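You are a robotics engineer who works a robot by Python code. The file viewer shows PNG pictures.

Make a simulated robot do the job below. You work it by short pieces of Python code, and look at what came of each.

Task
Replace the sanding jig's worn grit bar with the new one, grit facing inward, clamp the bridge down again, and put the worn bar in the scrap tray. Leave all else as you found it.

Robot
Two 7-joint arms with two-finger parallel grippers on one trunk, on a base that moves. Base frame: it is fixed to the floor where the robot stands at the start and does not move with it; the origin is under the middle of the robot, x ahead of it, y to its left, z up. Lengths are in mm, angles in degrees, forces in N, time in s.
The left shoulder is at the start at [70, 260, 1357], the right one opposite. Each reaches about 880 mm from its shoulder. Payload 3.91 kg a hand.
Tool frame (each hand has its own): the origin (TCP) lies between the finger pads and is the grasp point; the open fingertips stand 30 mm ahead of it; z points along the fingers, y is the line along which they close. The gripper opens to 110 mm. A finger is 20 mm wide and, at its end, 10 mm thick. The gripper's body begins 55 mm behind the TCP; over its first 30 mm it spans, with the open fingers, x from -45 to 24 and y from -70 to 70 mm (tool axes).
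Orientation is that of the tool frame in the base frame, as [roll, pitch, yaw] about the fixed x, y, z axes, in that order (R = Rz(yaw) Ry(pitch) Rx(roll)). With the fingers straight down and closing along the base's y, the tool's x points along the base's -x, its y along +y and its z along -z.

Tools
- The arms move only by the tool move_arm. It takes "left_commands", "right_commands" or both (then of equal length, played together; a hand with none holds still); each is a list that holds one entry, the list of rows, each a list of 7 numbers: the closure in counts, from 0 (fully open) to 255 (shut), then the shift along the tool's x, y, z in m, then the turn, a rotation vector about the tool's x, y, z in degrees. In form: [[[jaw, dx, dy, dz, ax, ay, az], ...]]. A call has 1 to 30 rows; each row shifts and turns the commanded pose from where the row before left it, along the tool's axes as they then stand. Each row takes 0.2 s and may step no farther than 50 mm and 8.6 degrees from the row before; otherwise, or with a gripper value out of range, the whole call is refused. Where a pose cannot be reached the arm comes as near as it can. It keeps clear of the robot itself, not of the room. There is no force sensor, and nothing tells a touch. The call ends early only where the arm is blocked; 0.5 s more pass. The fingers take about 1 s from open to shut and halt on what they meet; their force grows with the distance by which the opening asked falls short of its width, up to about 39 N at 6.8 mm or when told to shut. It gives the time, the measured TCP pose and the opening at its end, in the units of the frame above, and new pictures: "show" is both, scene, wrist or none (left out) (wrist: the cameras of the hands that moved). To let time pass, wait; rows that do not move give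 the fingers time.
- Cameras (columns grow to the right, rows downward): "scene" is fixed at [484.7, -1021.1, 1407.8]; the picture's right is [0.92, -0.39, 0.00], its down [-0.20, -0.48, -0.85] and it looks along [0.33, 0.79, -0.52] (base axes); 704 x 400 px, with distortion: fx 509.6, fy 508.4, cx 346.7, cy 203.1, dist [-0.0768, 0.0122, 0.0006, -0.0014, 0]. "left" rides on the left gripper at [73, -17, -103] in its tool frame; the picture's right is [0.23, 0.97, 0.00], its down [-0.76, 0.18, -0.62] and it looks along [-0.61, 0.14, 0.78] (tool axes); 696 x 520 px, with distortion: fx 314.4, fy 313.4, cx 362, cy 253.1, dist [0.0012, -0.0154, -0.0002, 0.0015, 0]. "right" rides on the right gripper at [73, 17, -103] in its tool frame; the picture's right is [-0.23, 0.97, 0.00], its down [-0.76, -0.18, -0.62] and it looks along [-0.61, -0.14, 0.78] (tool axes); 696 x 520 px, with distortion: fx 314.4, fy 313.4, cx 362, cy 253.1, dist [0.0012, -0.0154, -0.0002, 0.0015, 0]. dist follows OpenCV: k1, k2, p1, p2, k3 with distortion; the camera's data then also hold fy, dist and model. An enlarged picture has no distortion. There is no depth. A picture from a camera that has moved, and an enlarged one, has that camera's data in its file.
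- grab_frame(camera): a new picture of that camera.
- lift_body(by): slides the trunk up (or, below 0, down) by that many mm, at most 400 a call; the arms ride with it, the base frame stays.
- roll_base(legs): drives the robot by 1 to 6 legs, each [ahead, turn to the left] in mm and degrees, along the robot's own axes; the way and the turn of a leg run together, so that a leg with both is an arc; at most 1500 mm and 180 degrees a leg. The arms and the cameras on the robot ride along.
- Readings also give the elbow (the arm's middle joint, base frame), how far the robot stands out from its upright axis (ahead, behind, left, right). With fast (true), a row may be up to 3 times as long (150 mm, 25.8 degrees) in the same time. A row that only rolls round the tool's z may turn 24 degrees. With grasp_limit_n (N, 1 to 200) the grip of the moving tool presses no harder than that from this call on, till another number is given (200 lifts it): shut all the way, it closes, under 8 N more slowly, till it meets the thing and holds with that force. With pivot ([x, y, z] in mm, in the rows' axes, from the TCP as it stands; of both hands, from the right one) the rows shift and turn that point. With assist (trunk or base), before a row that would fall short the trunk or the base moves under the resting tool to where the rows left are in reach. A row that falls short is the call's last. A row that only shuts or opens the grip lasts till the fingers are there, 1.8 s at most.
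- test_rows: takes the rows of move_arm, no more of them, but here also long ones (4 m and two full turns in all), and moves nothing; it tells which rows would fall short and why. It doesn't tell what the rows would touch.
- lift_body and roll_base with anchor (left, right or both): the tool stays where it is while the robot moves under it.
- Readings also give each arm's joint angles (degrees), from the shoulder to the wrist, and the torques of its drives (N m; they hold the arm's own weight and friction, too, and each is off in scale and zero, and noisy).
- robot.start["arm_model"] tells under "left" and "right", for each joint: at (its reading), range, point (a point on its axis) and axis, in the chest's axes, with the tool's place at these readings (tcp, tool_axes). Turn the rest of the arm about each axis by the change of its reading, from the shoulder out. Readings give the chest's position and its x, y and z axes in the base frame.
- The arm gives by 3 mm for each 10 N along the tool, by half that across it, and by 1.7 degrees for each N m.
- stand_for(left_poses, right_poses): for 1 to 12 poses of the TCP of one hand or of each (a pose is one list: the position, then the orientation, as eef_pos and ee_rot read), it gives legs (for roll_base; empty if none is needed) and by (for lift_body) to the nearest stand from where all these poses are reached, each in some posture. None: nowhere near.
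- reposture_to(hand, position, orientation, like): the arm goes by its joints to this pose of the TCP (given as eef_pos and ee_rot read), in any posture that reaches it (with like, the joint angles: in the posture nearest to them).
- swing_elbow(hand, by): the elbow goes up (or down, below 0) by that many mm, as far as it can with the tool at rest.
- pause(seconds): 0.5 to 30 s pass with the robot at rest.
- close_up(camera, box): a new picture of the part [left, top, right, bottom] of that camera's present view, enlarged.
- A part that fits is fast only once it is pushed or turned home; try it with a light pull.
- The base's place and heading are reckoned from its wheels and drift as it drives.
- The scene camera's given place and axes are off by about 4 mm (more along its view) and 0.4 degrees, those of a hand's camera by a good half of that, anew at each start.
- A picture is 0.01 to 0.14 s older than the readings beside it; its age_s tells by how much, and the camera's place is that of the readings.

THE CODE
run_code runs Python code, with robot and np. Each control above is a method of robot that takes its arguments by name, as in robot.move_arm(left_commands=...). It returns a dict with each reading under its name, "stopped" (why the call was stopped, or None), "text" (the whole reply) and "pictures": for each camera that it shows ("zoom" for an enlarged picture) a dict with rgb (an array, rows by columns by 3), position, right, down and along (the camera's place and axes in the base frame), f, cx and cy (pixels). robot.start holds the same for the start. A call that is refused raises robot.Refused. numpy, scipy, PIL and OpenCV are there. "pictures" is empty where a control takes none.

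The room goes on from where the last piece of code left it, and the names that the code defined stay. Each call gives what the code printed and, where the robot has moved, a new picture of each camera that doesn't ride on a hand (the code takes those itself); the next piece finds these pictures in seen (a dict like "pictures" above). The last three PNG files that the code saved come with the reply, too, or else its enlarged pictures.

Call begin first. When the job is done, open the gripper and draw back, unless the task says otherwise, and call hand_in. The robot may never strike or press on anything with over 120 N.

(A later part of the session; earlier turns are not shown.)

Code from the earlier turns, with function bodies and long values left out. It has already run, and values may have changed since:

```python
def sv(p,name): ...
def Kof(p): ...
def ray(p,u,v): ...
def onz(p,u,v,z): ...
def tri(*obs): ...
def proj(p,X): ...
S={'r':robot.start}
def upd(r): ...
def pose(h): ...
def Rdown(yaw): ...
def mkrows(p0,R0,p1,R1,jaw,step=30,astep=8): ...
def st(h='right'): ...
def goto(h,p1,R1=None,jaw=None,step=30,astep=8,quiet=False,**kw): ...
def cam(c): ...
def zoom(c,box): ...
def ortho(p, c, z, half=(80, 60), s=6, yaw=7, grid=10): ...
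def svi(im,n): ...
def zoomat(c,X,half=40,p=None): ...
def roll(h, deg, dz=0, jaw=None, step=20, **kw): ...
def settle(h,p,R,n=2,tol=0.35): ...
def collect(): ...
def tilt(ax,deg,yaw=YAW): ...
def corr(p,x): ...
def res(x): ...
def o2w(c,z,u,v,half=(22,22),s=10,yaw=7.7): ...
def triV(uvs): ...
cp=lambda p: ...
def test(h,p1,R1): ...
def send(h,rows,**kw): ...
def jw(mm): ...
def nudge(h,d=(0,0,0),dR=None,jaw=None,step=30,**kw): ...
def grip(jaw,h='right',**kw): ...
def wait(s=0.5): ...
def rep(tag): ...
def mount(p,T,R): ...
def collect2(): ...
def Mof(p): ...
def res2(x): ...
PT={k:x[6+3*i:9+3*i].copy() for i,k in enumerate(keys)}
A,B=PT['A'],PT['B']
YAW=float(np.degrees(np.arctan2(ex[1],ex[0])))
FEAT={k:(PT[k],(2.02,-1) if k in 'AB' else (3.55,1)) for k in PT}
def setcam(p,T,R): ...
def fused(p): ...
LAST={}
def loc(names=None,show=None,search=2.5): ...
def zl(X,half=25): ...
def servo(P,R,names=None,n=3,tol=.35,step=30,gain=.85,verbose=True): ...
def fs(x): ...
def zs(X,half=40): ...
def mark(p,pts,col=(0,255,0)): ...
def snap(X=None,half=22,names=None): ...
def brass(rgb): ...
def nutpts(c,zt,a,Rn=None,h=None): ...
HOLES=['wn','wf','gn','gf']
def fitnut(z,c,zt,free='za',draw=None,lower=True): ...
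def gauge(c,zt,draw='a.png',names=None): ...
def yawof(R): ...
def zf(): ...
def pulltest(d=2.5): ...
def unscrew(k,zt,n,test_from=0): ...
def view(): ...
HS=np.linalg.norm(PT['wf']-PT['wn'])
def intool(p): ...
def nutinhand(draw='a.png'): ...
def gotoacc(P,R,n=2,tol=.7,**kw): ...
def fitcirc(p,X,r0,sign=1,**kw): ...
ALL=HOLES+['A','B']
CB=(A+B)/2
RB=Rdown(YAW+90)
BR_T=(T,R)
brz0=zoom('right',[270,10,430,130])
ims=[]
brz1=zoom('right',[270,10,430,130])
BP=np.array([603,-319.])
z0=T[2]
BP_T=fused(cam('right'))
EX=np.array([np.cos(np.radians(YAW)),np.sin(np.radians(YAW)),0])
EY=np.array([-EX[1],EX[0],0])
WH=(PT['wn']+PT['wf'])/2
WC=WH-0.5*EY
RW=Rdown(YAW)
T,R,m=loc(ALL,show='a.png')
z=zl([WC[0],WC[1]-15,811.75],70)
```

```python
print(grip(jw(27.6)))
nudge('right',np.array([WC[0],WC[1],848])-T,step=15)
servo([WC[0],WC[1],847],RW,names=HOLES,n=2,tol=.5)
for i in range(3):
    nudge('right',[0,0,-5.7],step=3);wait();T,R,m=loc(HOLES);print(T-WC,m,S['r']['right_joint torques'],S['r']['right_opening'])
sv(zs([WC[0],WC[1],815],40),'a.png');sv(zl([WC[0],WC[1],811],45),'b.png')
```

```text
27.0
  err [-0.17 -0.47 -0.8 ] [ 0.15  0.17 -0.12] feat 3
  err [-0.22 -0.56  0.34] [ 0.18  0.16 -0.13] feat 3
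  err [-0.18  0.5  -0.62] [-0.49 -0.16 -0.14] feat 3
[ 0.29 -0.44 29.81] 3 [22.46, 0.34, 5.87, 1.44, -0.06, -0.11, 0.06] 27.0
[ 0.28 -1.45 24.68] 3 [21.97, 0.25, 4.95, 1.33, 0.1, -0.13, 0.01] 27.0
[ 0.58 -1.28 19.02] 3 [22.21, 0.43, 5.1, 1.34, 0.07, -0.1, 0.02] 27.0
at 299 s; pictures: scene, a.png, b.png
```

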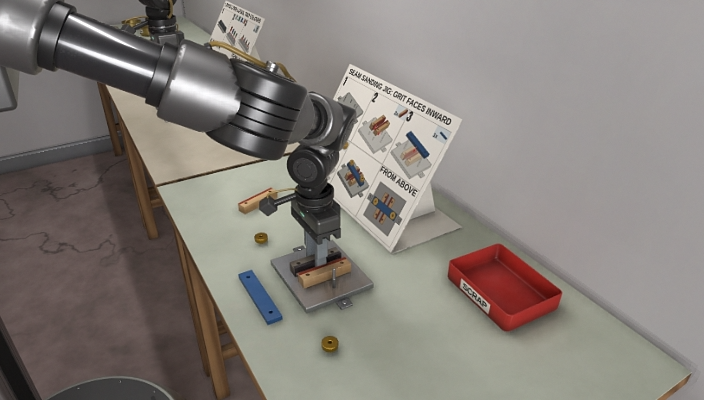

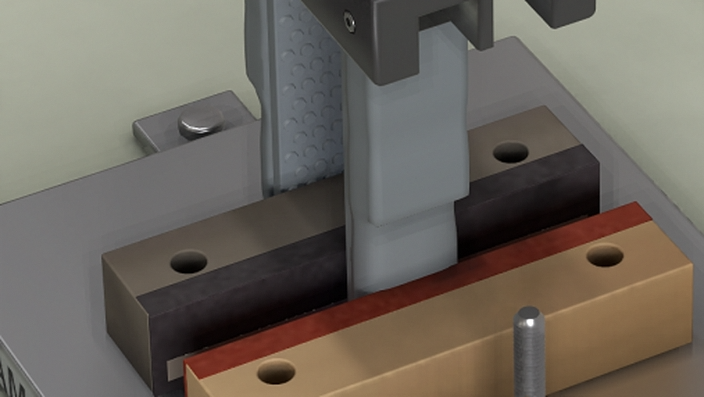

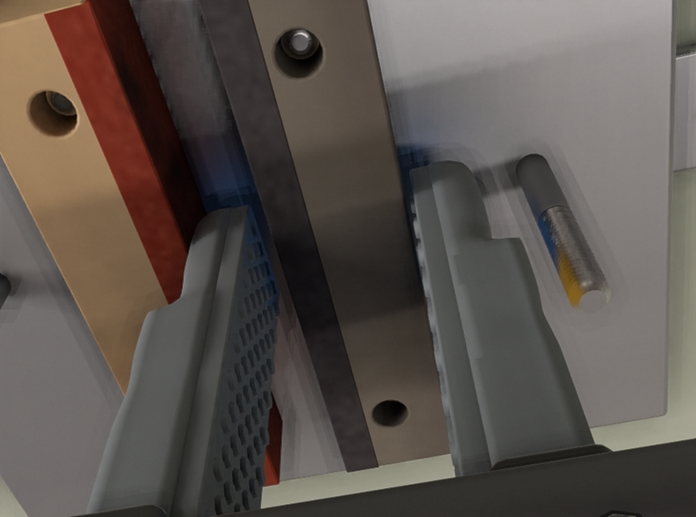

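```python
nudge('right',[-.2,.8,0]);wait();T,R,m=loc(HOLES);print(T-WC)
print(grip(255));wait();T,R,m=loc(HOLES);W_T=(T,R);print(T-WC,(R*RW.inv()).as_rotvec(degrees=True),m)
BOX=[280,90,480,240]
w0=zoom('right',[300,100,460,300])
for i in range(3):
    nudge('right',[0,0,7],step=2);wait();T,R,m=loc(['gn','gf']);print(T-W_T[0],m,S['r']['right_opening'],S['r']['right_joint torques'])
w1=zoom('right',[300,100,460,300]);svi(np.hstack([w0['rgb'],w1['rgb']]),'b.png')
sv(zs([WC[0],WC[1],815],45),'a.png')
```

```text
[-0.23 -0.78 17.88]
21.6
[-0.17 -0.11 18.75] [0.43 0.26 0.2 ] 3
[ 0.2  -0.04  7.02] 1 21.6 [21.85, -0.8, 5.42, 0.93, 0.12, -0.03, 0.03]
[ 0.45 -0.36 13.34] 1 21.6 [21.81, -0.22, 5.81, 0.97, 0.06, 0.03, -0.05]
[-0.09 -0.04 20.47] 1 21.6 [22.02, -0.36, 5.1, 0.58, 0.04, -0.02, 0.0]
at 307 s; pictures: scene, b.png, a.png
```

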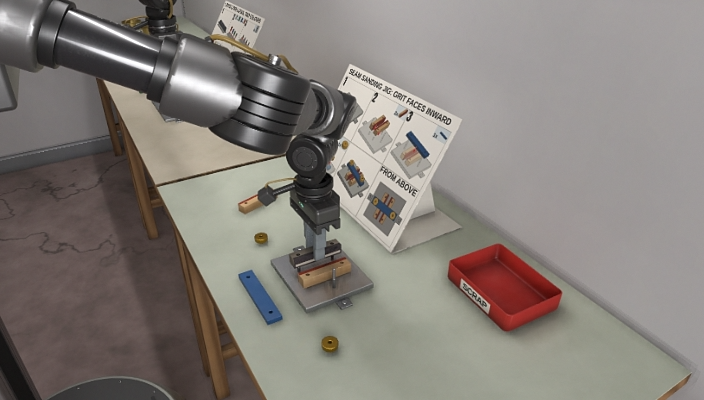

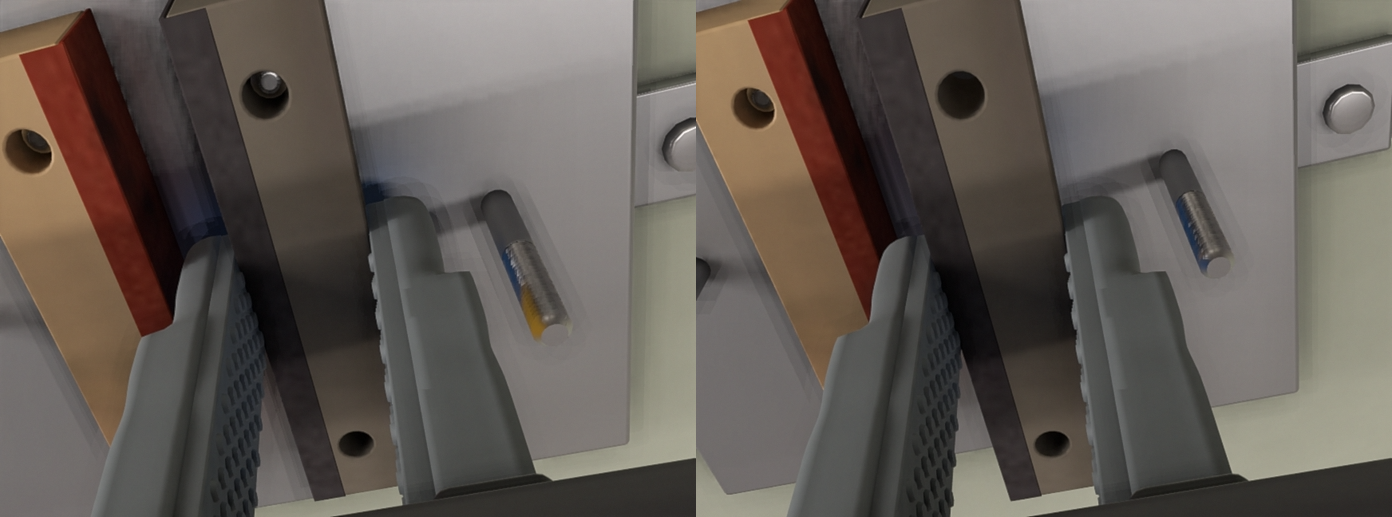

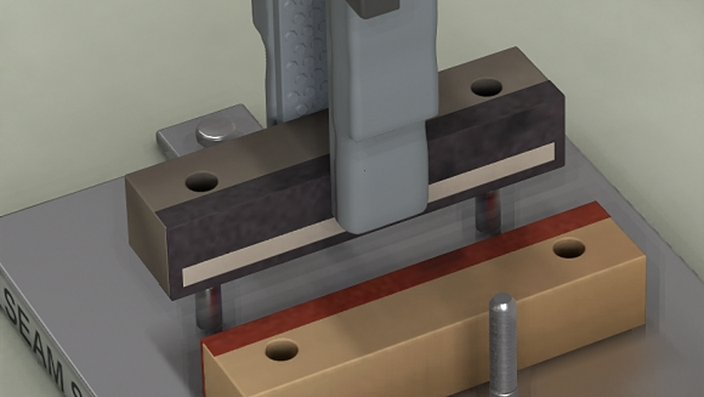

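```python
nudge('right',[0,0,50],step=15)
WP=np.array([790,-490.])
goto('right',[*WP,900],RW)
T,R=gotoacc([*WP,824],RW,step=20);z0=T[2]
for i in range(6):
    nudge('right',[0,0,-1.5]);wait();zz=zf();print(z0-1.5*(i+1),zz,S['r']['right_joint torques'])
    if z0-1.5*(i+1)<817.2:break
sv(zs([*WP,790],60),'a.png')
```

```text
right pos [791.1, -489.0, 901.8] rot [179.9, 0.0, -172.5] open 21.6 q [74.5, 39.2, -101.4, 59.0, -65.6, 0.2, 109.9] tq [21.9, 2.32, 4.19, -0.96, 0.14, -0.07, 0.0] t 309.8
at [ 789.67 -489.74  824.36] [-0.03  0.1   0.18]
822.8550971104296 822.7946979584317 [22.78, 2.23, 3.34, -1.53, 0.03, -0.09, 0.05]
821.3550971104296 821.6319917100933 [22.81, 3.1, 3.2, -1.29, 0.1, -0.04, 0.01]
819.8550971104296 820.1800086283979 [22.99, 2.24, 2.7, -1.27, 0.07, -0.05, 0.07]
818.3550971104296 818.867891270938 [22.45, 2.74, 3.66, -1.57, 0.05, -0.06, 0.05]
816.8550971104296 818.750380563626 [21.11, 1.92, 2.79, -0.65, -0.21, 0.07, -0.02]
at 317 s; pictures: scene, a.png
```

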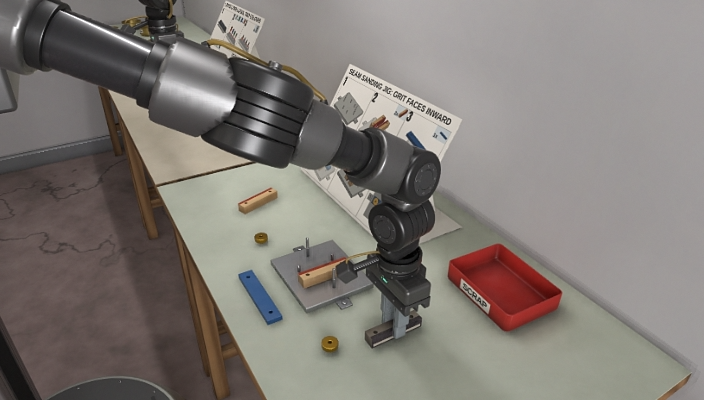

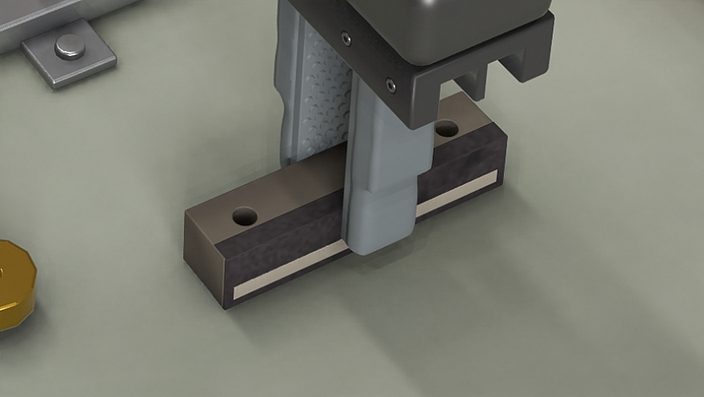

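```python
nudge('right',[0,0,1.]);grip(jw(40));wait();WP_T=fused(cam('right'));print(WP_T[0])
nudge('right',[0,0,75],step=20)
goto('right',[WC[0],WC[1],880],RW,jaw=jw(70));wait()
T,R,m=loc(['gn','gf','A','B'],show='a.png');print(T,LAST['used'])
pv1=zl([WC[0],WC[1],805],50);sv(pv1,'b.png')
ps=zs([WC[0],WC[1],805],45);sv(ps,'c.png')
NH1,NH2=np.array([651.1,-17.0,799.3]),np.array([716.3,14.4,799.3])
NC=(NH1+NH2)/2;NY=np.degrees(np.arctan2(*(NH2-NH1)[1::-1]));print(NC,NY)
p0,R0=pose('right')
rows=[[0,0,0,0,0,0,-(NY+180-YAW)/2]]*2
R1=Rdown(NY+180)
rows+=mkrows(p0,R1,[NC[0],NC[1],880],R1,0,80)+mkrows(np.array([NC[0],NC[1],880]),R1,[NC[0],NC[1],817],R1,0,40)
print(robot.test_rows(right_commands=[rows])['text'])
```

```text
[ 789.28 -489.37  818.56]
right pos [724.4, -282.5, 878.1] rot [-179.9, -0.1, -172.5] open 69.8 q [69.1, 24.7, -96.4, 76.4, -70.7, -14.9, 139.1] tq [22.31, 0.22, 5.47, 1.2, 0.03, 0.04, -0.01] t 322.3
[ 723.89 -282.35  878.53] ['gn', 'gf']
[683.7  -1.3 799.3] 25.715237906915746
right hand would fall short: row 8 (row 8: joint 2 at its end (1 is at the shoulder); short by 29.0 mm and 0.0 degrees; the last pose is in reach with the trunk moved by -50.0 mm; with assist the robot looks for a place from which the rows are in reach)
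at 323 s; pictures: scene, a.png, b.png, c.png
```

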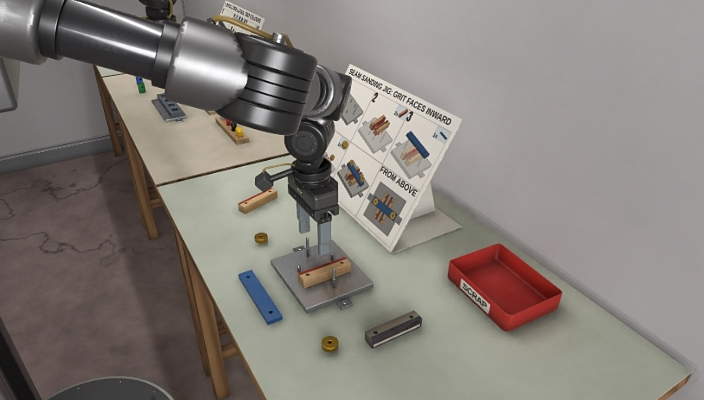

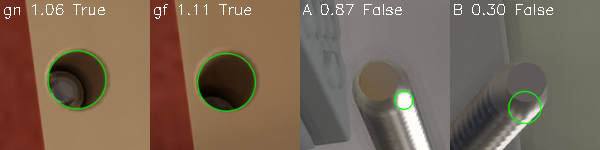

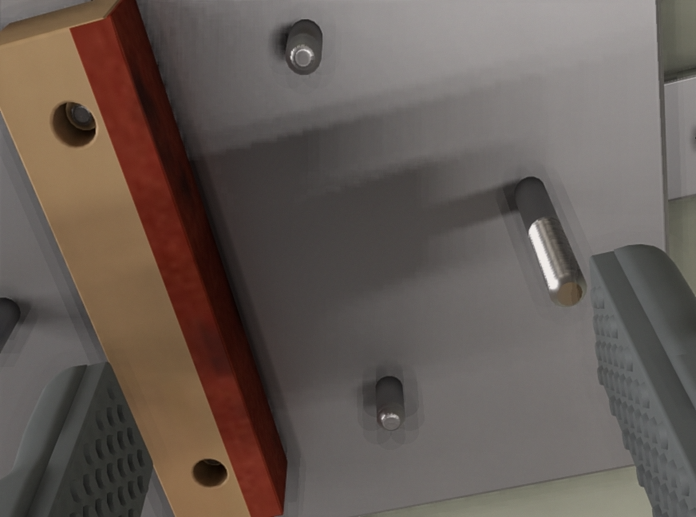

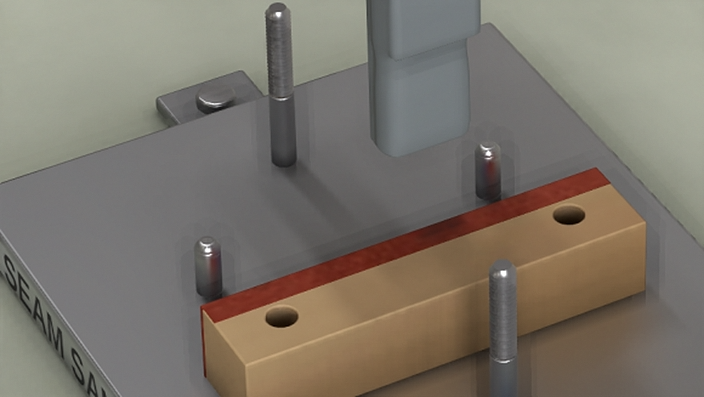

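```python
print('pins',tri((pv1,303,57),(ps,207,241)),tri((pv1,391,421),(ps,488,146)))
nudge('right',[0,0,30])
r=upd(robot.lift_body(by=-90,anchor='both'));st();st('left');print(r['chest position'])
roll('right',NY+180-YAW)
RN1=Rdown(NY+180)
goto('right',[NC[0],NC[1],890],RN1,jaw=jw(55))
T,R=gotoacc([NC[0],NC[1],860],RN1)
p=view();sv(p,'c.png')
def barholes(hs,zt):
    out=[]
    for h in hs:
        z=zl([h[0],h[1],zt],20);P,r,sc,im=fitcirc(z,np.array([h[0],h[1],zt]),3.55,1,search=4,rr=.2);out.append((P,r,sc,im))
    svi(np.hstack([o[3] for o in out]),'a.png');print([(o[0],round(o[1],2),round(o[2],2)) for o in out],np.linalg.norm(out[0][0]-out[1][0]));return out[0][0],out[1][0]
h1,h2=barholes([NH1,NH2],799.3)
svi(ortho(zl(NC,65),(h1+h2)/2,799.3,half=(40,60),s=7,yaw=np.degrees(np.arctan2(*(h2-h1)[1::-1]))),'b.png')
```

```text
pins (array([ 689.72, -287.5 ,  806.17]), [0.15, 0.15]) (array([ 761.51, -278.27,  805.6 ]), [0.08, 0.08])
right pos [725.3, -283.7, 908.5] rot [-180.0, -0.1, -172.5] open 69.8 q [80.6, 28.4, -92.2, 90.4, -83.4, -8.4, 150.5] tq [22.49, -0.81, 5.8, -0.24, 0.11, -0.19, 0.01] t 325.6
left pos [547.5, 257.9, 1040.3] rot [179.9, -0.2, -173.5] open 110.2 q [111.9, 52.6, -111.9, 127.5, -78.8, 7.9, 163.3] tq [15.16, -4.81, 8.15, -1.25, 0.02, -0.15, 0.03] t 325.6
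[168.6, -126.4, 1264.6]
right pos [683.3, -0.8, 889.7] rot [-179.9, 0.1, 25.7] open 55.0 q [90.5, -16.6, -120.5, 62.5, -62.5, 14.1, -26.9] tq [23.13, -0.57, 4.53, -2.49, 0.16, -0.28, 0.02] t 330.9
at [683.6   -2.1  860.17] [ 0.04  0.12 -0.03]
[(array([649.45, -17.11, 799.3 ]), np.float64(3.53), np.float64(1.14)), (array([715.04,  14.37, 799.3 ]), np.float64(3.57), np.float64(1.12))] 72.75065865712013
at 334 s; pictures: scene, c.png, a.png, b.png
```

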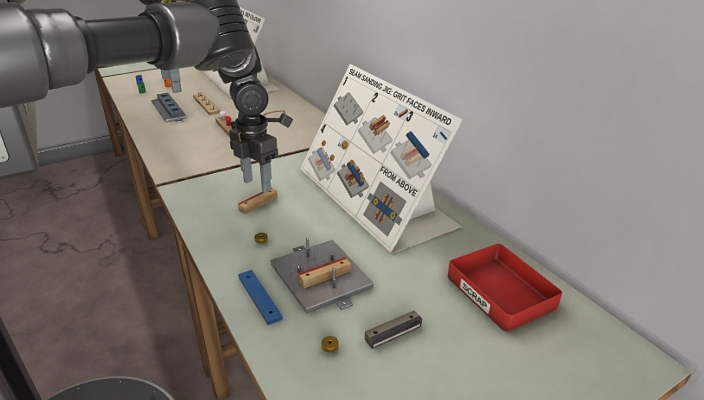

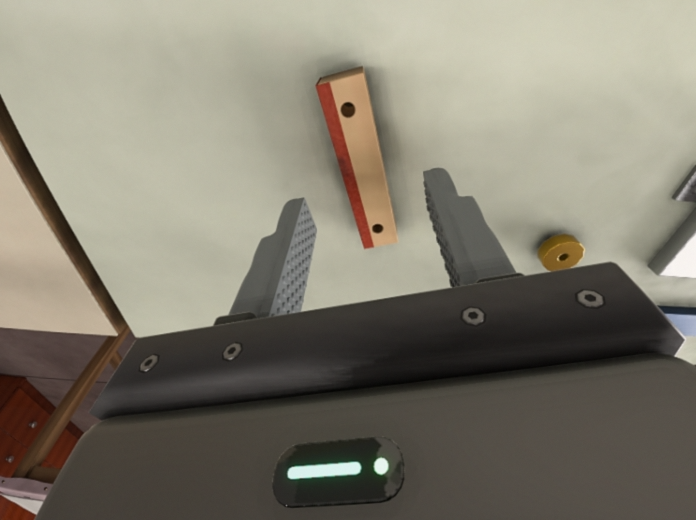

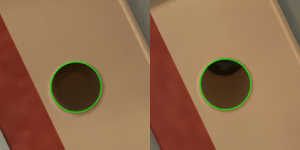

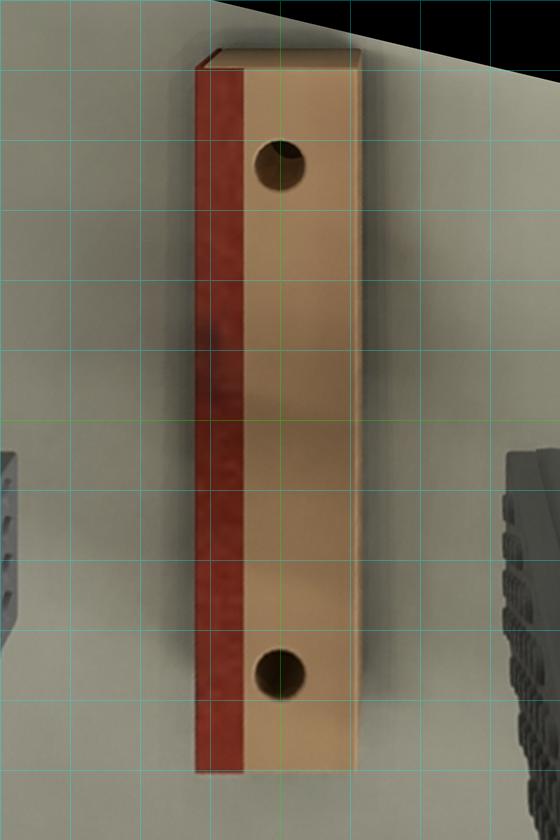

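```python
NC=np.array([682.7,-.7,800])
grip(jw(40))
T,R=gotoacc([NC[0],NC[1],818.7],RN1,step=12)
def barinhand(zt=-18.75,draw='a.png'):
    out=[]
    for sx in (-1,1):
        X=np.array([sx*HS/2,.5,zt]);p=intool(cam('right'));z=intool(zoomat('right',X,20,p))
        P,r,sc,im=fitcirc(z,X,3.55,1,search=4,rr=.2);out.append((z,P,r,sc,im))
    svi(np.hstack([o[4] for o in out]),draw)
    uv=[proj(o[0],o[1])[0] for o in out]
    def at(zz): return [onz(o[0],*u,zz) for o,u in zip(out,uv)]
    from scipy.optimize import brentq
    zz=brentq(lambda zz:np.linalg.norm(np.subtract(*at(zz)))-HS,-40,0);a,b=at(zz)
    print('in hand',a,b,'r',[round(o[2],2) for o in out],'sc',[round(o[3],2) for o in out]);return a,b
barinhand()
print(grip(255));wait();barinhand()
nudge('right',[0,0,10],step=5);nudge('right',[0,0,70],step=20);wait();ha,hb=barinhand();sv(cam('right'),'b.png');st()
wz=intool(w1);print('worn was',onz(wz,961-696,94,-18.75),onz(wz,1051-696,443,-18.75))
```

```text
at [683.36  -0.65 819.78] [0.4  0.01 0.  ]
in hand [-36.06   0.48 -19.  ] [ 36.22   0.43 -19.  ] r [np.float64(3.54), np.float64(3.49)] sc [np.float64(1.08), np.float64(1.12)]
21.9
in hand [-35.79   0.48 -18.74] [ 36.5    0.42 -18.74] r [np.float64(3.55), np.float64(3.51)] sc [np.float64(1.09), np.float64(1.12)]
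in hand [-35.49   0.31 -19.07] [ 36.79   0.38 -19.07] r [np.float64(3.41), np.float64(3.49)] sc [np.float64(0.96), np.float64(1.17)]
right pos [682.9, -1.3, 899.2] rot [-179.7, -0.3, 25.8] open 21.9 q [90.1, -15.3, -116.3, 63.0, -65.9, 11.6, -28.5] tq [22.7, -0.82, 4.87, -2.22, -0.01, -0.07, -0.02] t 341.8
worn was [-35.91   0.53 -18.75] [ 36.31   0.13 -18.75]
at 342 s; pictures: scene, a.png, b.png
```

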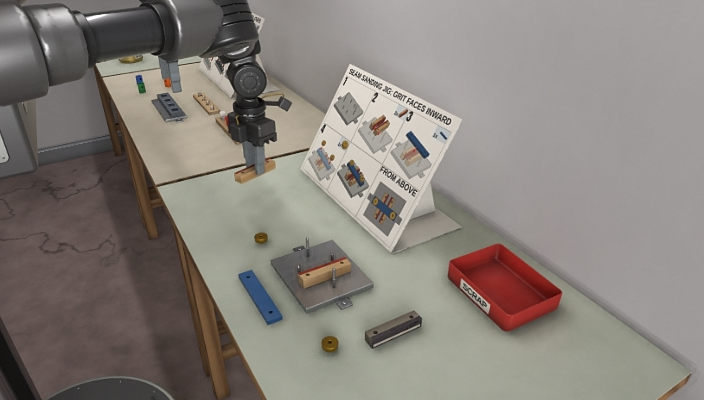

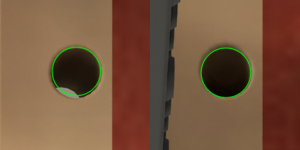

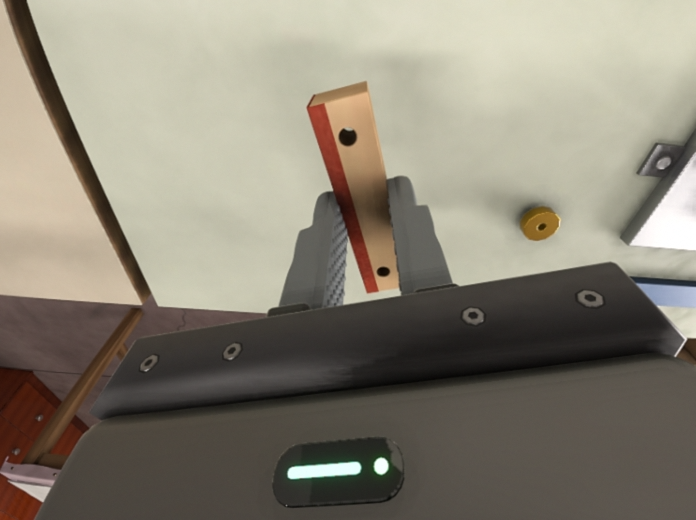

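```python
goto('right',[700,-150,905],RN1)
r=upd(robot.lift_body(by=90,anchor='both'));print(r['chest position'])
roll('right',-(NY+180-YAW))
PC=np.array([725.55,-283.0,0]);TG=PC-.35*EX-.45*EY
goto('right',[TG[0],TG[1],895],RW)
GN=['gn','gf','A']
servo([TG[0],TG[1],890],RW,names=GN,n=1,tol=.6)
nudge('right',[0,0,-40],step=10)
servo([TG[0],TG[1],849],RW,names=GN,n=3,tol=.5);print(LAST['used'])
barinhand(draw='c.png')
sv(zs([WC[0],WC[1],815],45),'a.png');sv(zl([WC[0],WC[1],825],50),'b.png')
```

```text
right pos [700.4, -150.1, 904.7] rot [-179.9, 0.2, 25.6] open 21.9 q [92.5, 7.7, -115.1, 87.5, -65.4, 3.7, -29.0] tq [22.39, -0.83, 6.02, -1.33, 0.03, -0.05, -0.04] t 343.4
[168.9, -126.6, 1353.0]
right pos [724.5, -284.9, 894.0] rot [-180.0, 0.1, -172.6] open 21.9 q [73.5, 25.3, -101.5, 79.9, -69.1, -11.5, 143.0] tq [22.51, 0.34, 5.6, 0.78, 0.04, -0.06, -0.04] t 349.6
  err [ 1.1   1.07 -4.58] [ 0.1   0.16 -0.02] feat 1
  err [ 0.73 -0.42 -1.45] [0.13 0.16 0.03] feat 1
  err [ 0.15 -0.55 -1.43] [0.11 0.17 0.04] feat 1
  err [-0.22 -0.75 -0.36] [-0.   -0.4   0.03] feat 1
  err [0.06 0.47 0.54] [-0.34  0.25  0.04] feat 1
  err [ 0.13  0.04 -0.81] [0.21 0.09 0.02] feat 1
['gn']
in hand [-35.88   0.33 -18.71] [ 36.41   0.33 -18.71] r [np.float64(3.53), np.float64(3.51)] sc [np.float64(1.12), np.float64(1.11)]
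at 356 s; pictures: scene, c.png, a.png, b.png
```

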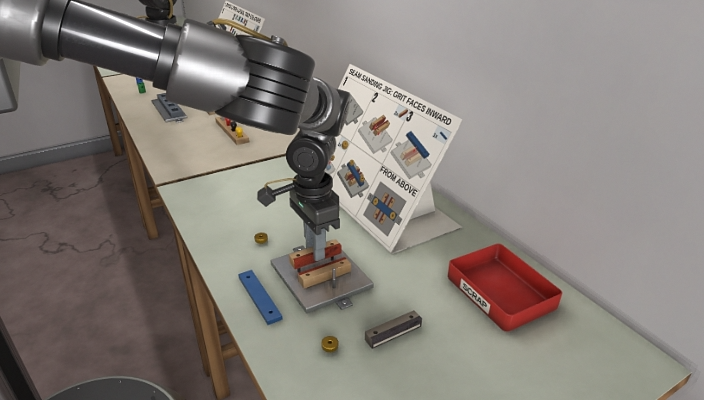

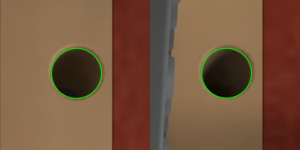

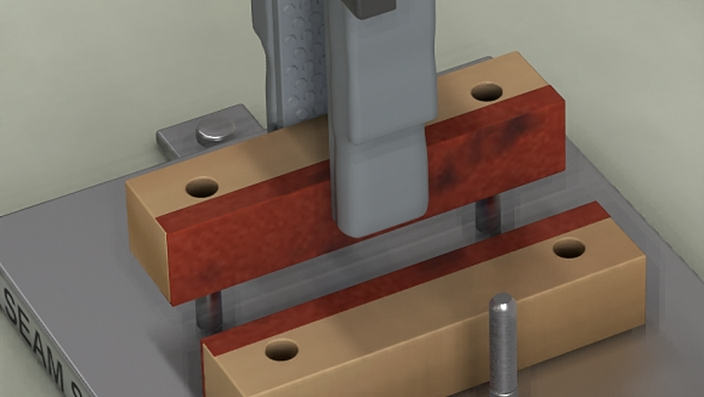

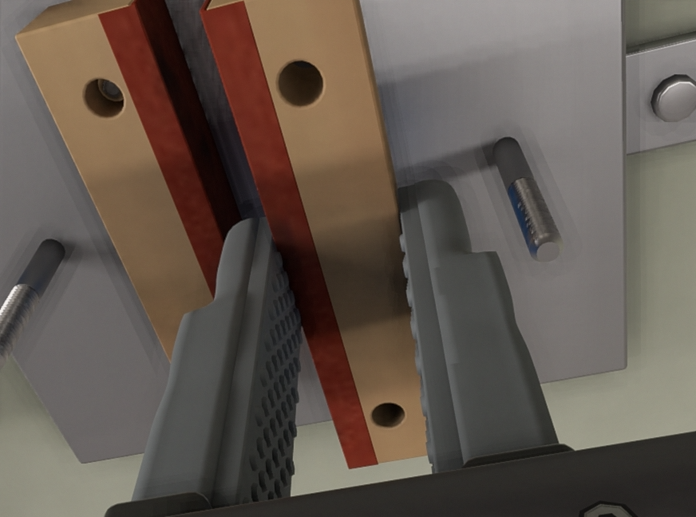

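```python
T,R,m=loc(GN);zc_=T[2]
for i in range(9):
    dz=min(2.5,zc_-829.6)
    if dz<.1:break
    nudge('right',[0,0,-dz],step=1.3);zc_-=dz;wait();T,R,m=loc(GN)
    print(round(zc_,1),T-TG,(R*RW.inv()).as_rotvec(degrees=True),m,S['r']['right_joint torques'])
    if T[2]-zc_>2.2:print('resisting');break
barinhand(draw='c.png')
sv(zs([WC[0],WC[1],815],45),'a.png');sv(zl([WC[0],WC[1],811],50),'b.png')
```

```text
847.3 [ -0.67  -0.55 846.47] [-0.18 -0.02  0.02] 1 [22.37, 0.0, 5.44, 0.68, 0.03, -0.08, -0.05]
844.8 [ -0.35   0.55 845.83] [-0.14 -0.06 -0.06] 1 [22.73, 0.19, 5.37, 0.7, 0.06, -0.08, 0.0]
842.3 [ -0.72   0.16 842.82] [-0.21 -0.04 -0.03] 1 [22.57, -0.19, 5.57, 0.26, -0.1, 0.02, 0.03]
839.8 [ -0.7    0.46 840.2 ] [-0.2  -0.09  0.01] 1 [22.36, 0.0, 5.56, 1.26, 0.04, -0.13, 0.0]
837.3 [ -0.76   0.86 838.46] [-0.21 -0.02  0.04] 1 [22.45, -0.22, 4.39, 1.16, -0.01, -0.14, 0.06]
834.8 [ -0.33   0.79 835.32] [-0.18 -0.04  0.  ] 1 [23.04, 0.01, 5.29, 0.79, 0.14, -0.03, 0.09]
832.3 [ -0.52   0.34 832.93] [-0.18 -0.01 -0.01] 1 [22.43, -0.59, 4.88, 1.17, -0.13, 0.04, -0.02]
829.8 [ -0.25   0.47 830.93] [-0.22 -0.04  0.01] 1 [22.39, 0.28, 5.55, 0.82, 0.12, -0.16, 0.01]
829.6 [ -0.64   0.34 831.12] [-0.16 -0.24 -0.06] 1 [21.23, 0.28, 4.45, 0.76, -0.5, 0.25, 0.07]
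in hand [-35.92   0.36 -18.65] [ 36.37   0.34 -18.65] r [np.float64(3.54), np.float64(3.5)] sc [np.float64(1.13), np.float64(1.12)]
at 367 s; pictures: scene, c.png, a.png, b.png
```

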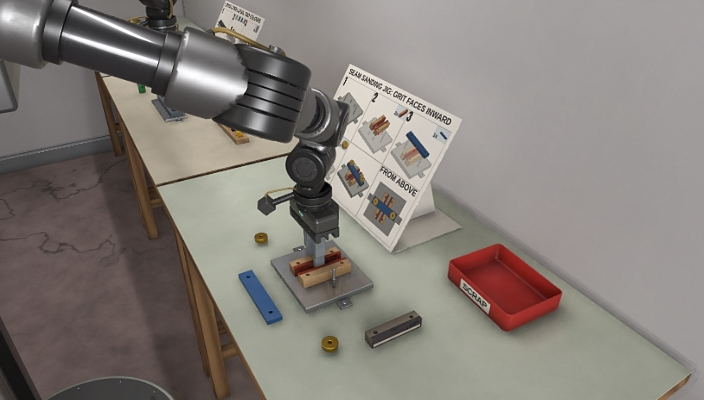

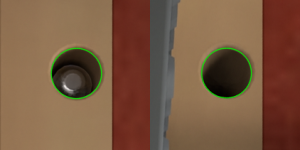

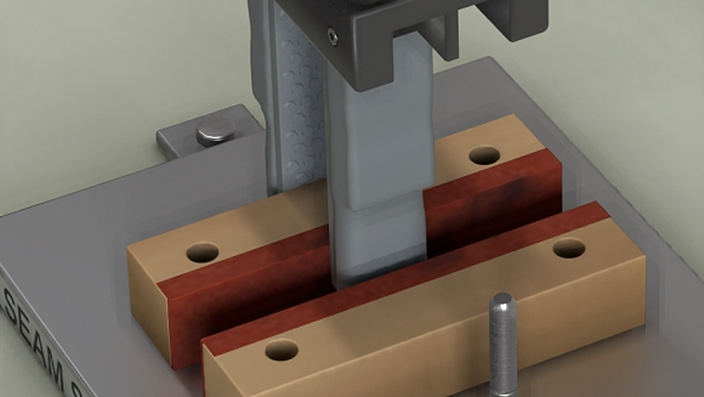

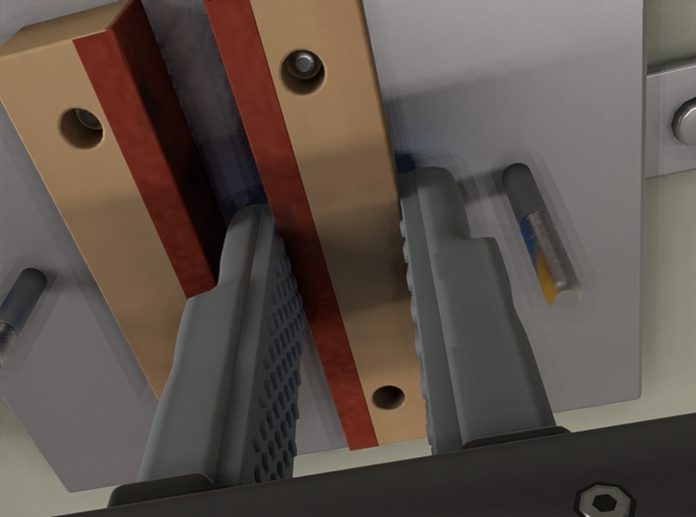

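```python
nudge('right',[0,0,-2]);wait();T,R,m=loc(GN);print(T-TG,S['r']['right_joint torques'])
nudge('right',[0,0,2.5]);print(grip(jw(27.6)));wait()
nudge('right',[0,0,16],step=4);nudge('right',[0,0,30],step=10);grip(jw(70));wait()
T,R,m=loc(['gn','gf','A','B']);print(T,LAST['used'])
for k in ('wn','wf','gn','gf'):
    P,r,sc,im=fitcirc(zl(PT[k],20),PT[k],3.55,1,search=3,rr=.2);print(k,P-PT[k],r,sc)
svi(ortho(zl([WC[0],WC[1]-15,811.75],70),CB,811.75,half=(60,60),s=7,yaw=YAW),'b.png');sv(zs([CB[0],CB[1],810],45),'a.png')
```

```text
[ -0.69   0.49 831.31] [19.51, -0.58, 3.82, 0.36, -0.14, 0.15, -0.05]
28.0
[ 724.92 -282.89  878.21] ['gn', 'gf']
wn [-0.34  0.51  0.  ] 3.518572241451646 1.1535762505432592
wf [-0.36  0.47  0.  ] 3.490393201309427 1.1217498172097002
gn [ 0.01 -0.03  0.  ] 3.5374420505386737 1.0740951823137057
gf [-0.03  0.05  0.  ] 3.497370741364054 1.1079702194162961
at 373 s; pictures: scene, b.png, a.png
```

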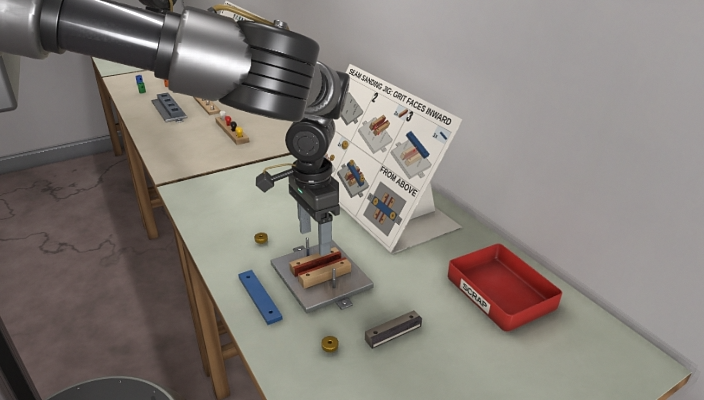

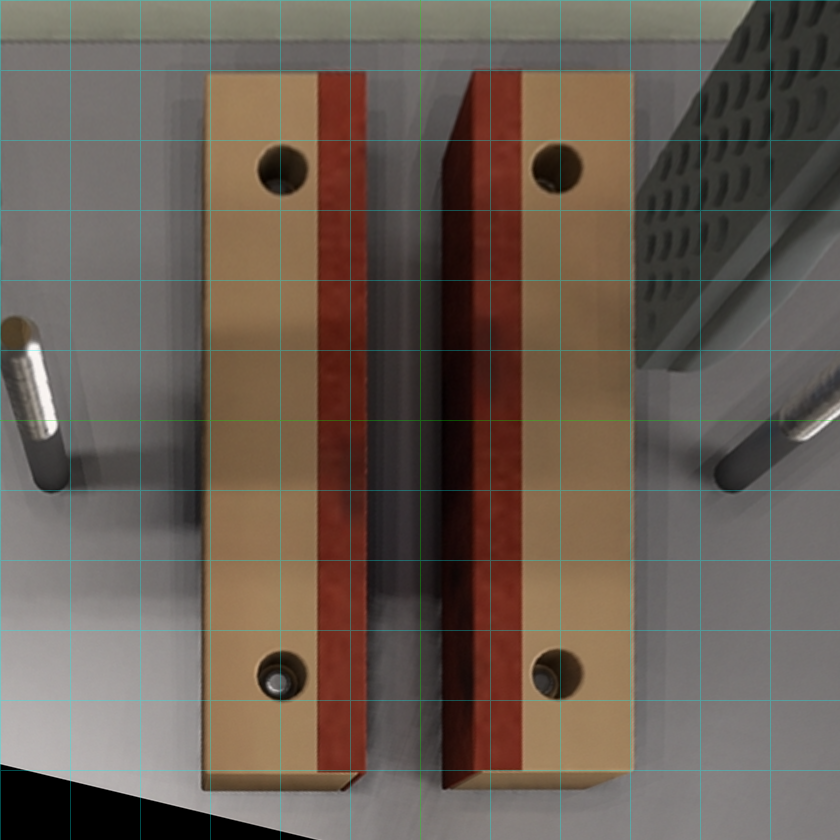

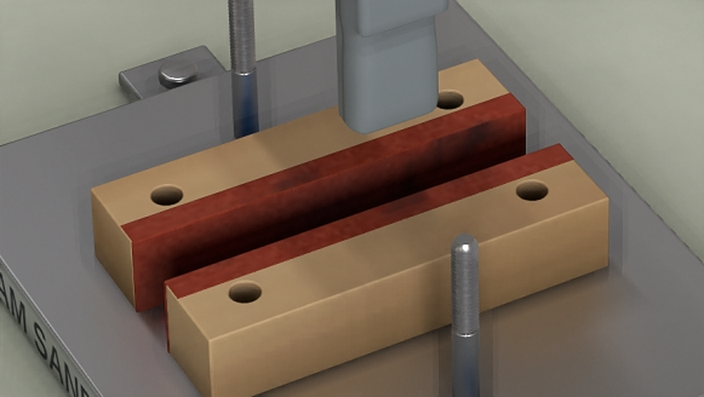

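```python
for k in('wn','wf'):
    PT[k]=PT[k]+np.array([-.35,.5,0]);FEAT[k]=(PT[k],(3.55,1))
nudge('right',[0,0,15]);roll('right',90,jaw=jw(44))
goto('right',[*BP,885],RB)
gotoacc([603,-318.8,811.5],RB,step=15)
SS=np.linalg.norm((A-B)[:2])
def bridgeinhand(zt=-21.6,draw='a.png'):
    out=[]
    for sx in (-1,1):
        X=np.array([sx*SS/2,0,zt]);p=intool(cam('right'));z=intool(zoomat('right',X,20,p))
        P,r,sc,im=fitcirc(z,X,3.65,1,search=4,rr=.3);out.append((z,P,r,sc,im))
    svi(np.hstack([o[4] for o in out]),draw)
    print('bridge holes',[(o[1],round(o[2],2),round(o[3],2)) for o in out]);return out[0][1],out[1][1]
bridgeinhand()
print('orig',fitcirc(intool(brz1),np.array([-SS/2,0,-21.6]),3.65,1,search=4,rr=.3)[:3])
print(grip(255));wait();bridgeinhand()
nudge('right',[0,0,10],step=5);nudge('right',[0,0,65],step=20);wait();ba,bb=bridgeinhand()
svi(np.hstack([brz1['rgb'],zoom('right',[270,10,430,130])['rgb']]),'b.png')
```

```text
right pos [601.8, -318.7, 886.3] rot [-179.9, -0.3, -82.7] open 44.2 q [78.5, 32.4, -119.7, 109.6, -58.7, -20.7, 73.0] tq [18.67, -0.75, 5.19, 0.97, -0.05, -0.03, 0.0] t 376.6
at [ 604.14 -318.45  811.48] [ 0.15 -0.11 -0.07]
bridge holes [(array([-53.89,   0.58, -21.6 ]), np.float64(3.36), np.float64(0.82)), (array([ 53.98,   0.74, -21.6 ]), np.float64(3.63), np.float64(0.9))]
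orig (array([-54.24,  -0.25, -21.6 ]), np.float64(3.8832483958604143), np.float64(0.567736175374868))
27.0
bridge holes [(array([-53.82,   0.19, -21.6 ]), np.float64(3.37), np.float64(0.82)), (array([ 54.04,  -0.1 , -21.6 ]), np.float64(3.62), np.float64(0.89))]
bridge holes [(array([-53.9 ,   0.09, -21.6 ]), np.float64(3.98), np.float64(0.2)), (array([ 54.05,  -0.11, -21.6 ]), np.float64(3.58), np.float64(1.07))]
at 384 s; pictures: scene, a.png, b.png
```

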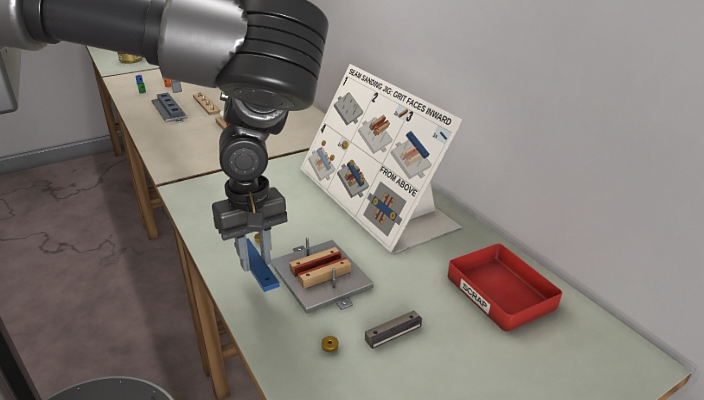

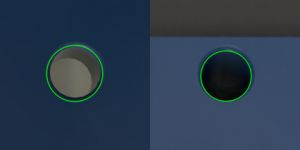

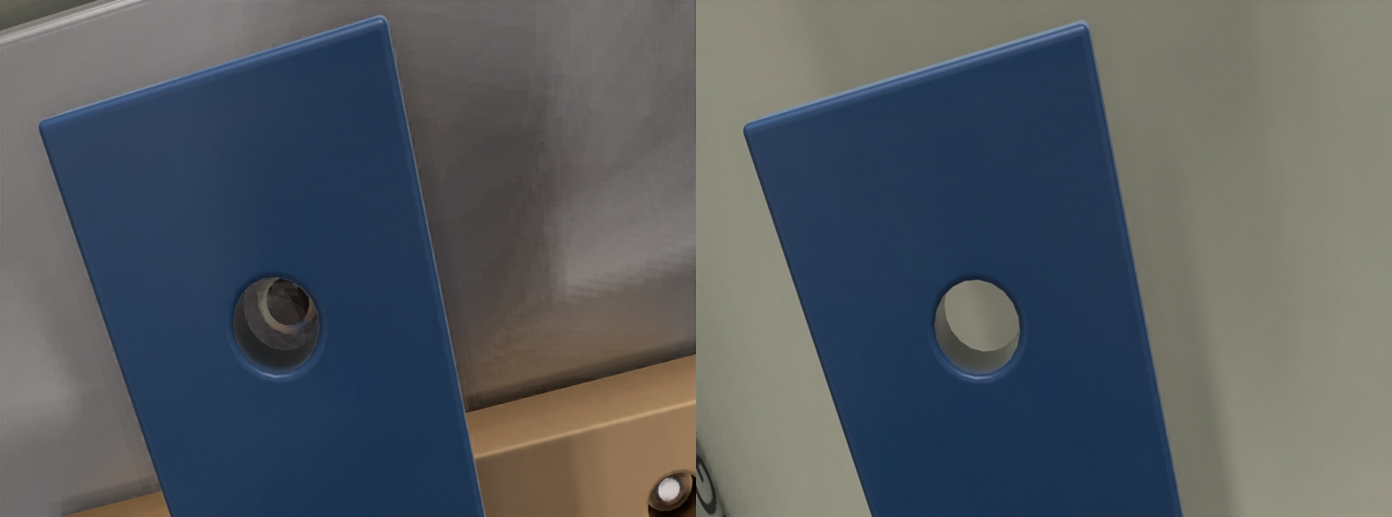

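```python
goto('right',[CB[0],CB[1],888],RB)
servo([CB[0],CB[1],886],RB,names=HOLES,n=1,tol=.6)
nudge('right',[0,0,-14],step=5)
servo([CB[0],CB[1],871],RB,names=HOLES,n=3,tol=.5);print(LAST['used'])
sv(zs([CB[0],CB[1],825],55),'a.png');svi(np.hstack([brz1['rgb'],zoom('right',[270,10,430,130])['rgb']]),'b.png')
```

```text
right pos [728.7, -302.4, 889.4] rot [-179.9, 0.1, -82.6] open 27.0 q [80.9, 24.7, -118.2, 81.7, -57.1, -3.8, 57.0] tq [23.5, 0.23, 5.97, -0.46, 0.15, -0.13, -0.01] t 386.0
  err [-0.09 -0.96 -3.06] [-0.12  0.11  0.1 ] feat 2
  err [ 0.13 -0.32 -0.46] [ 0.41 -0.13 -0.4 ] feat 2
  err [-0.73 -0.38 -0.84] [ 0.37 -0.11 -0.4 ] feat 2
  err [0.22 0.35 0.23] [-0.16  0.04  0.14] feat 2
  err [ 0.09  0.37 -0.24] [-0.16  0.04  0.14] feat 2
  err [-0.11  0.15  0.32] [ 0.31 -0.13  0.08] feat 2
['gn', 'gf']
at 392 s; pictures: scene, a.png, b.png
```

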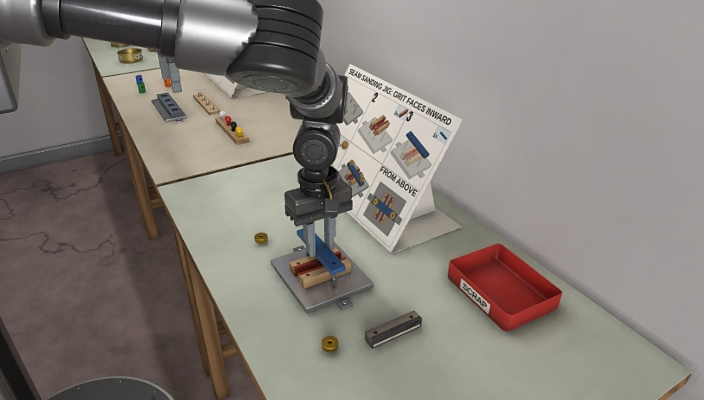

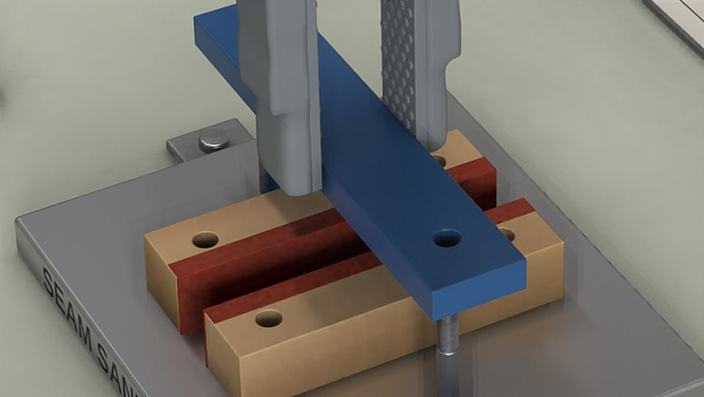

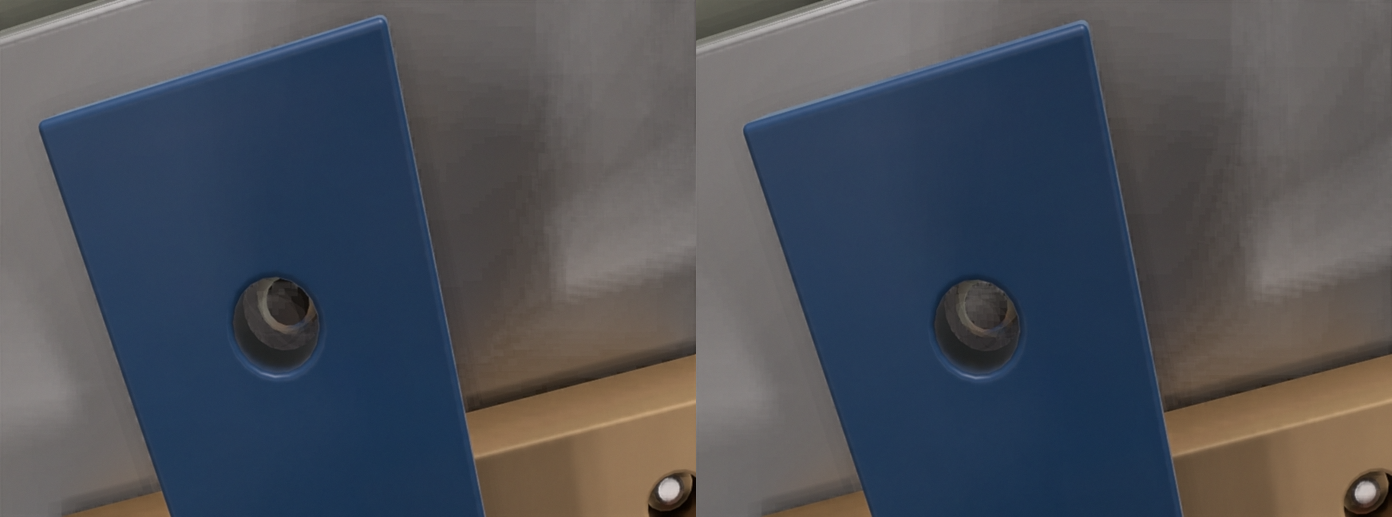

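```python
T,R,m=loc(HOLES);zc_=T[2]
for i in range(14):
    dz=min(2.5,zc_-841.8)
    if dz<.1:break
    nudge('right',[0,0,-dz],step=1.3);zc_-=dz;wait();T,R,m=loc(['gn','gf'])
    print(round(zc_,1),T-[CB[0],CB[1],0],(R*RB.inv()).as_rotvec(degrees=True),m,S['r']['right_joint torques'])
    if T[2]-zc_>2.2:print('resisting');break
sv(zs([CB[0],CB[1],820],55),'a.png');sv(cam('right'),'b.png')
```

```text
868.2 [ -0.41   0.46 868.52] [-0.29  0.11 -0.1 ] 2 [23.62, 0.09, 5.35, -0.62, -0.05, 0.01, -0.05]
865.7 [  0.13   0.46 865.68] [-0.32  0.15 -0.14] 2 [23.16, 0.13, 4.87, -0.24, -0.02, -0.11, 0.02]
863.2 [ -0.42   0.91 863.25] [-0.29  0.17 -0.14] 2 [23.48, 0.13, 4.9, -0.31, 0.04, -0.08, 0.07]
860.7 [ -0.33   0.22 861.25] [-0.32  0.19 -0.15] 2 [23.0, -0.08, 4.86, -0.2, 0.02, -0.14, 0.01]
858.2 [ -0.68   0.8  858.81] [-0.31  0.16 -0.08] 2 [23.05, -0.25, 5.32, 0.05, 0.02, -0.02, 0.11]
855.7 [ -0.42   0.98 856.33] [-0.31  0.16 -0.14] 2 [23.54, -0.4, 4.86, -0.15, -0.05, -0.11, 0.07]
853.2 [  0.05   0.81 854.11] [-0.28  0.11 -0.12] 2 [23.35, -0.34, 4.68, -0.29, -0.05, 0.02, -0.03]
850.7 [  0.48   0.82 851.7 ] [-0.31  0.17 -0.12] 2 [24.29, -0.23, 4.5, -0.5, 0.02, -0.12, 0.1]
848.2 [ -0.47   0.43 849.22] [-0.28  0.13 -0.1 ] 2 [23.03, -0.12, 5.27, -0.53, 0.02, -0.12, 0.03]
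845.7 [ -0.02   0.61 846.93] [-0.31  0.17 -0.14] 2 [23.09, -0.1, 5.47, -0.56, 0.0, -0.09, 0.05]
843.2 [ -0.46   0.95 844.55] [-0.31  0.15 -0.13] 2 [23.19, -0.71, 4.79, 0.3, -0.01, 0.01, 0.05]
841.8 [ -0.66   0.41 843.73] [-0.18  0.02 -0.16] 2 [22.26, -0.13, 4.48, -0.48, -0.17, -0.06, 0.02]
at 406 s; pictures: scene, a.png, b.png
```

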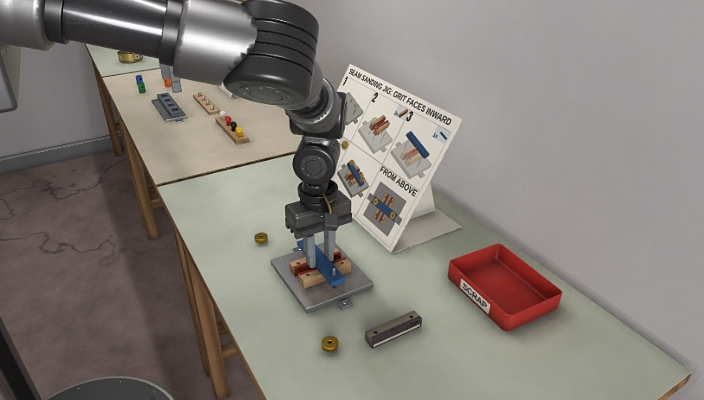

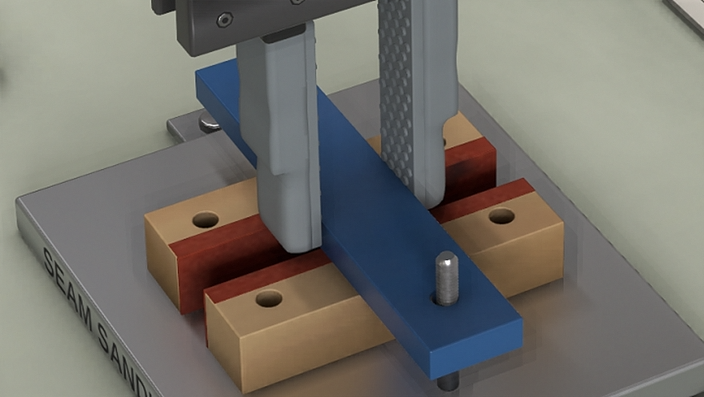

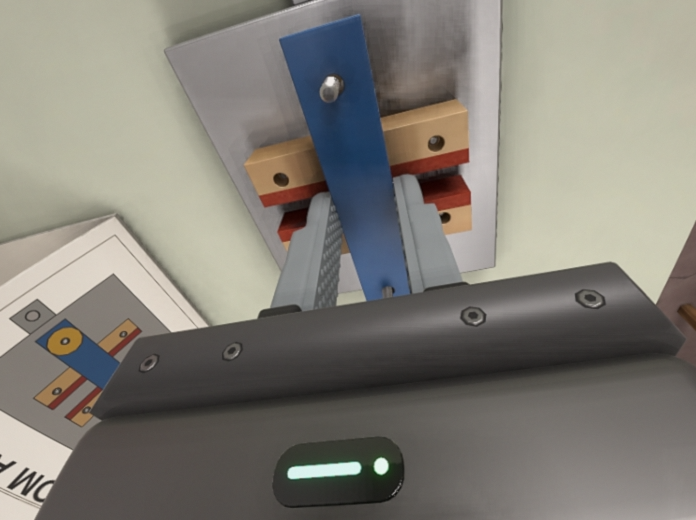

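```python
nudge('right',[0,0,1.2]);grip(jw(44));wait()
nudge('right',[0,0,45],step=15);sv(zs([CB[0],CB[1],820],50),'c.png')
roll('right',-(90+YAW))
def picknut(N):
    goto('right',[N[0],N[1],885],Rdown(0),jaw=jw(46),quiet=True)
    gotoacc([N[0],N[1],813.6],Rdown(0),step=15)
    res=[]
    for k in range(2):
        if k: roll('right',180)
        wait();z=intool(zoom('right',[305,150,435,255]));d=fitnut(z,[0,0],-19.3,'xya',draw='a.png');d2=fitnut(z,[0,0],-19.3,'xyza');print(d,d2,zf());res.append(d)
    roll('right',-180);wait()
    return res
res=picknut([680.6,-479.2])
```

```text
at [ 680.42 -480.19  812.94] [-0.18  0.4  -0.2 ]
{'z': -19.3, 'a': 14.84, 'x': -0.82, 'y': -0.4, 'R': 13.95, 'h': 10.0, 'med': 0.44} {'z': -18.64, 'a': 14.65, 'x': -1.3, 'y': -0.3, 'R': 13.95, 'h': 10.0, 'med': 0.31} 812.8658396777643
{'z': -19.3, 'a': 15.13, 'x': 2.22, 'y': -0.2, 'R': 13.95, 'h': 10.0, 'med': 0.39} {'z': -18.75, 'a': 14.86, 'x': 1.81, 'y': -0.12, 'R': 13.95, 'h': 10.0, 'med': 0.26} 812.7074170284199
at 422 s; pictures: scene, c.png, a.png
```

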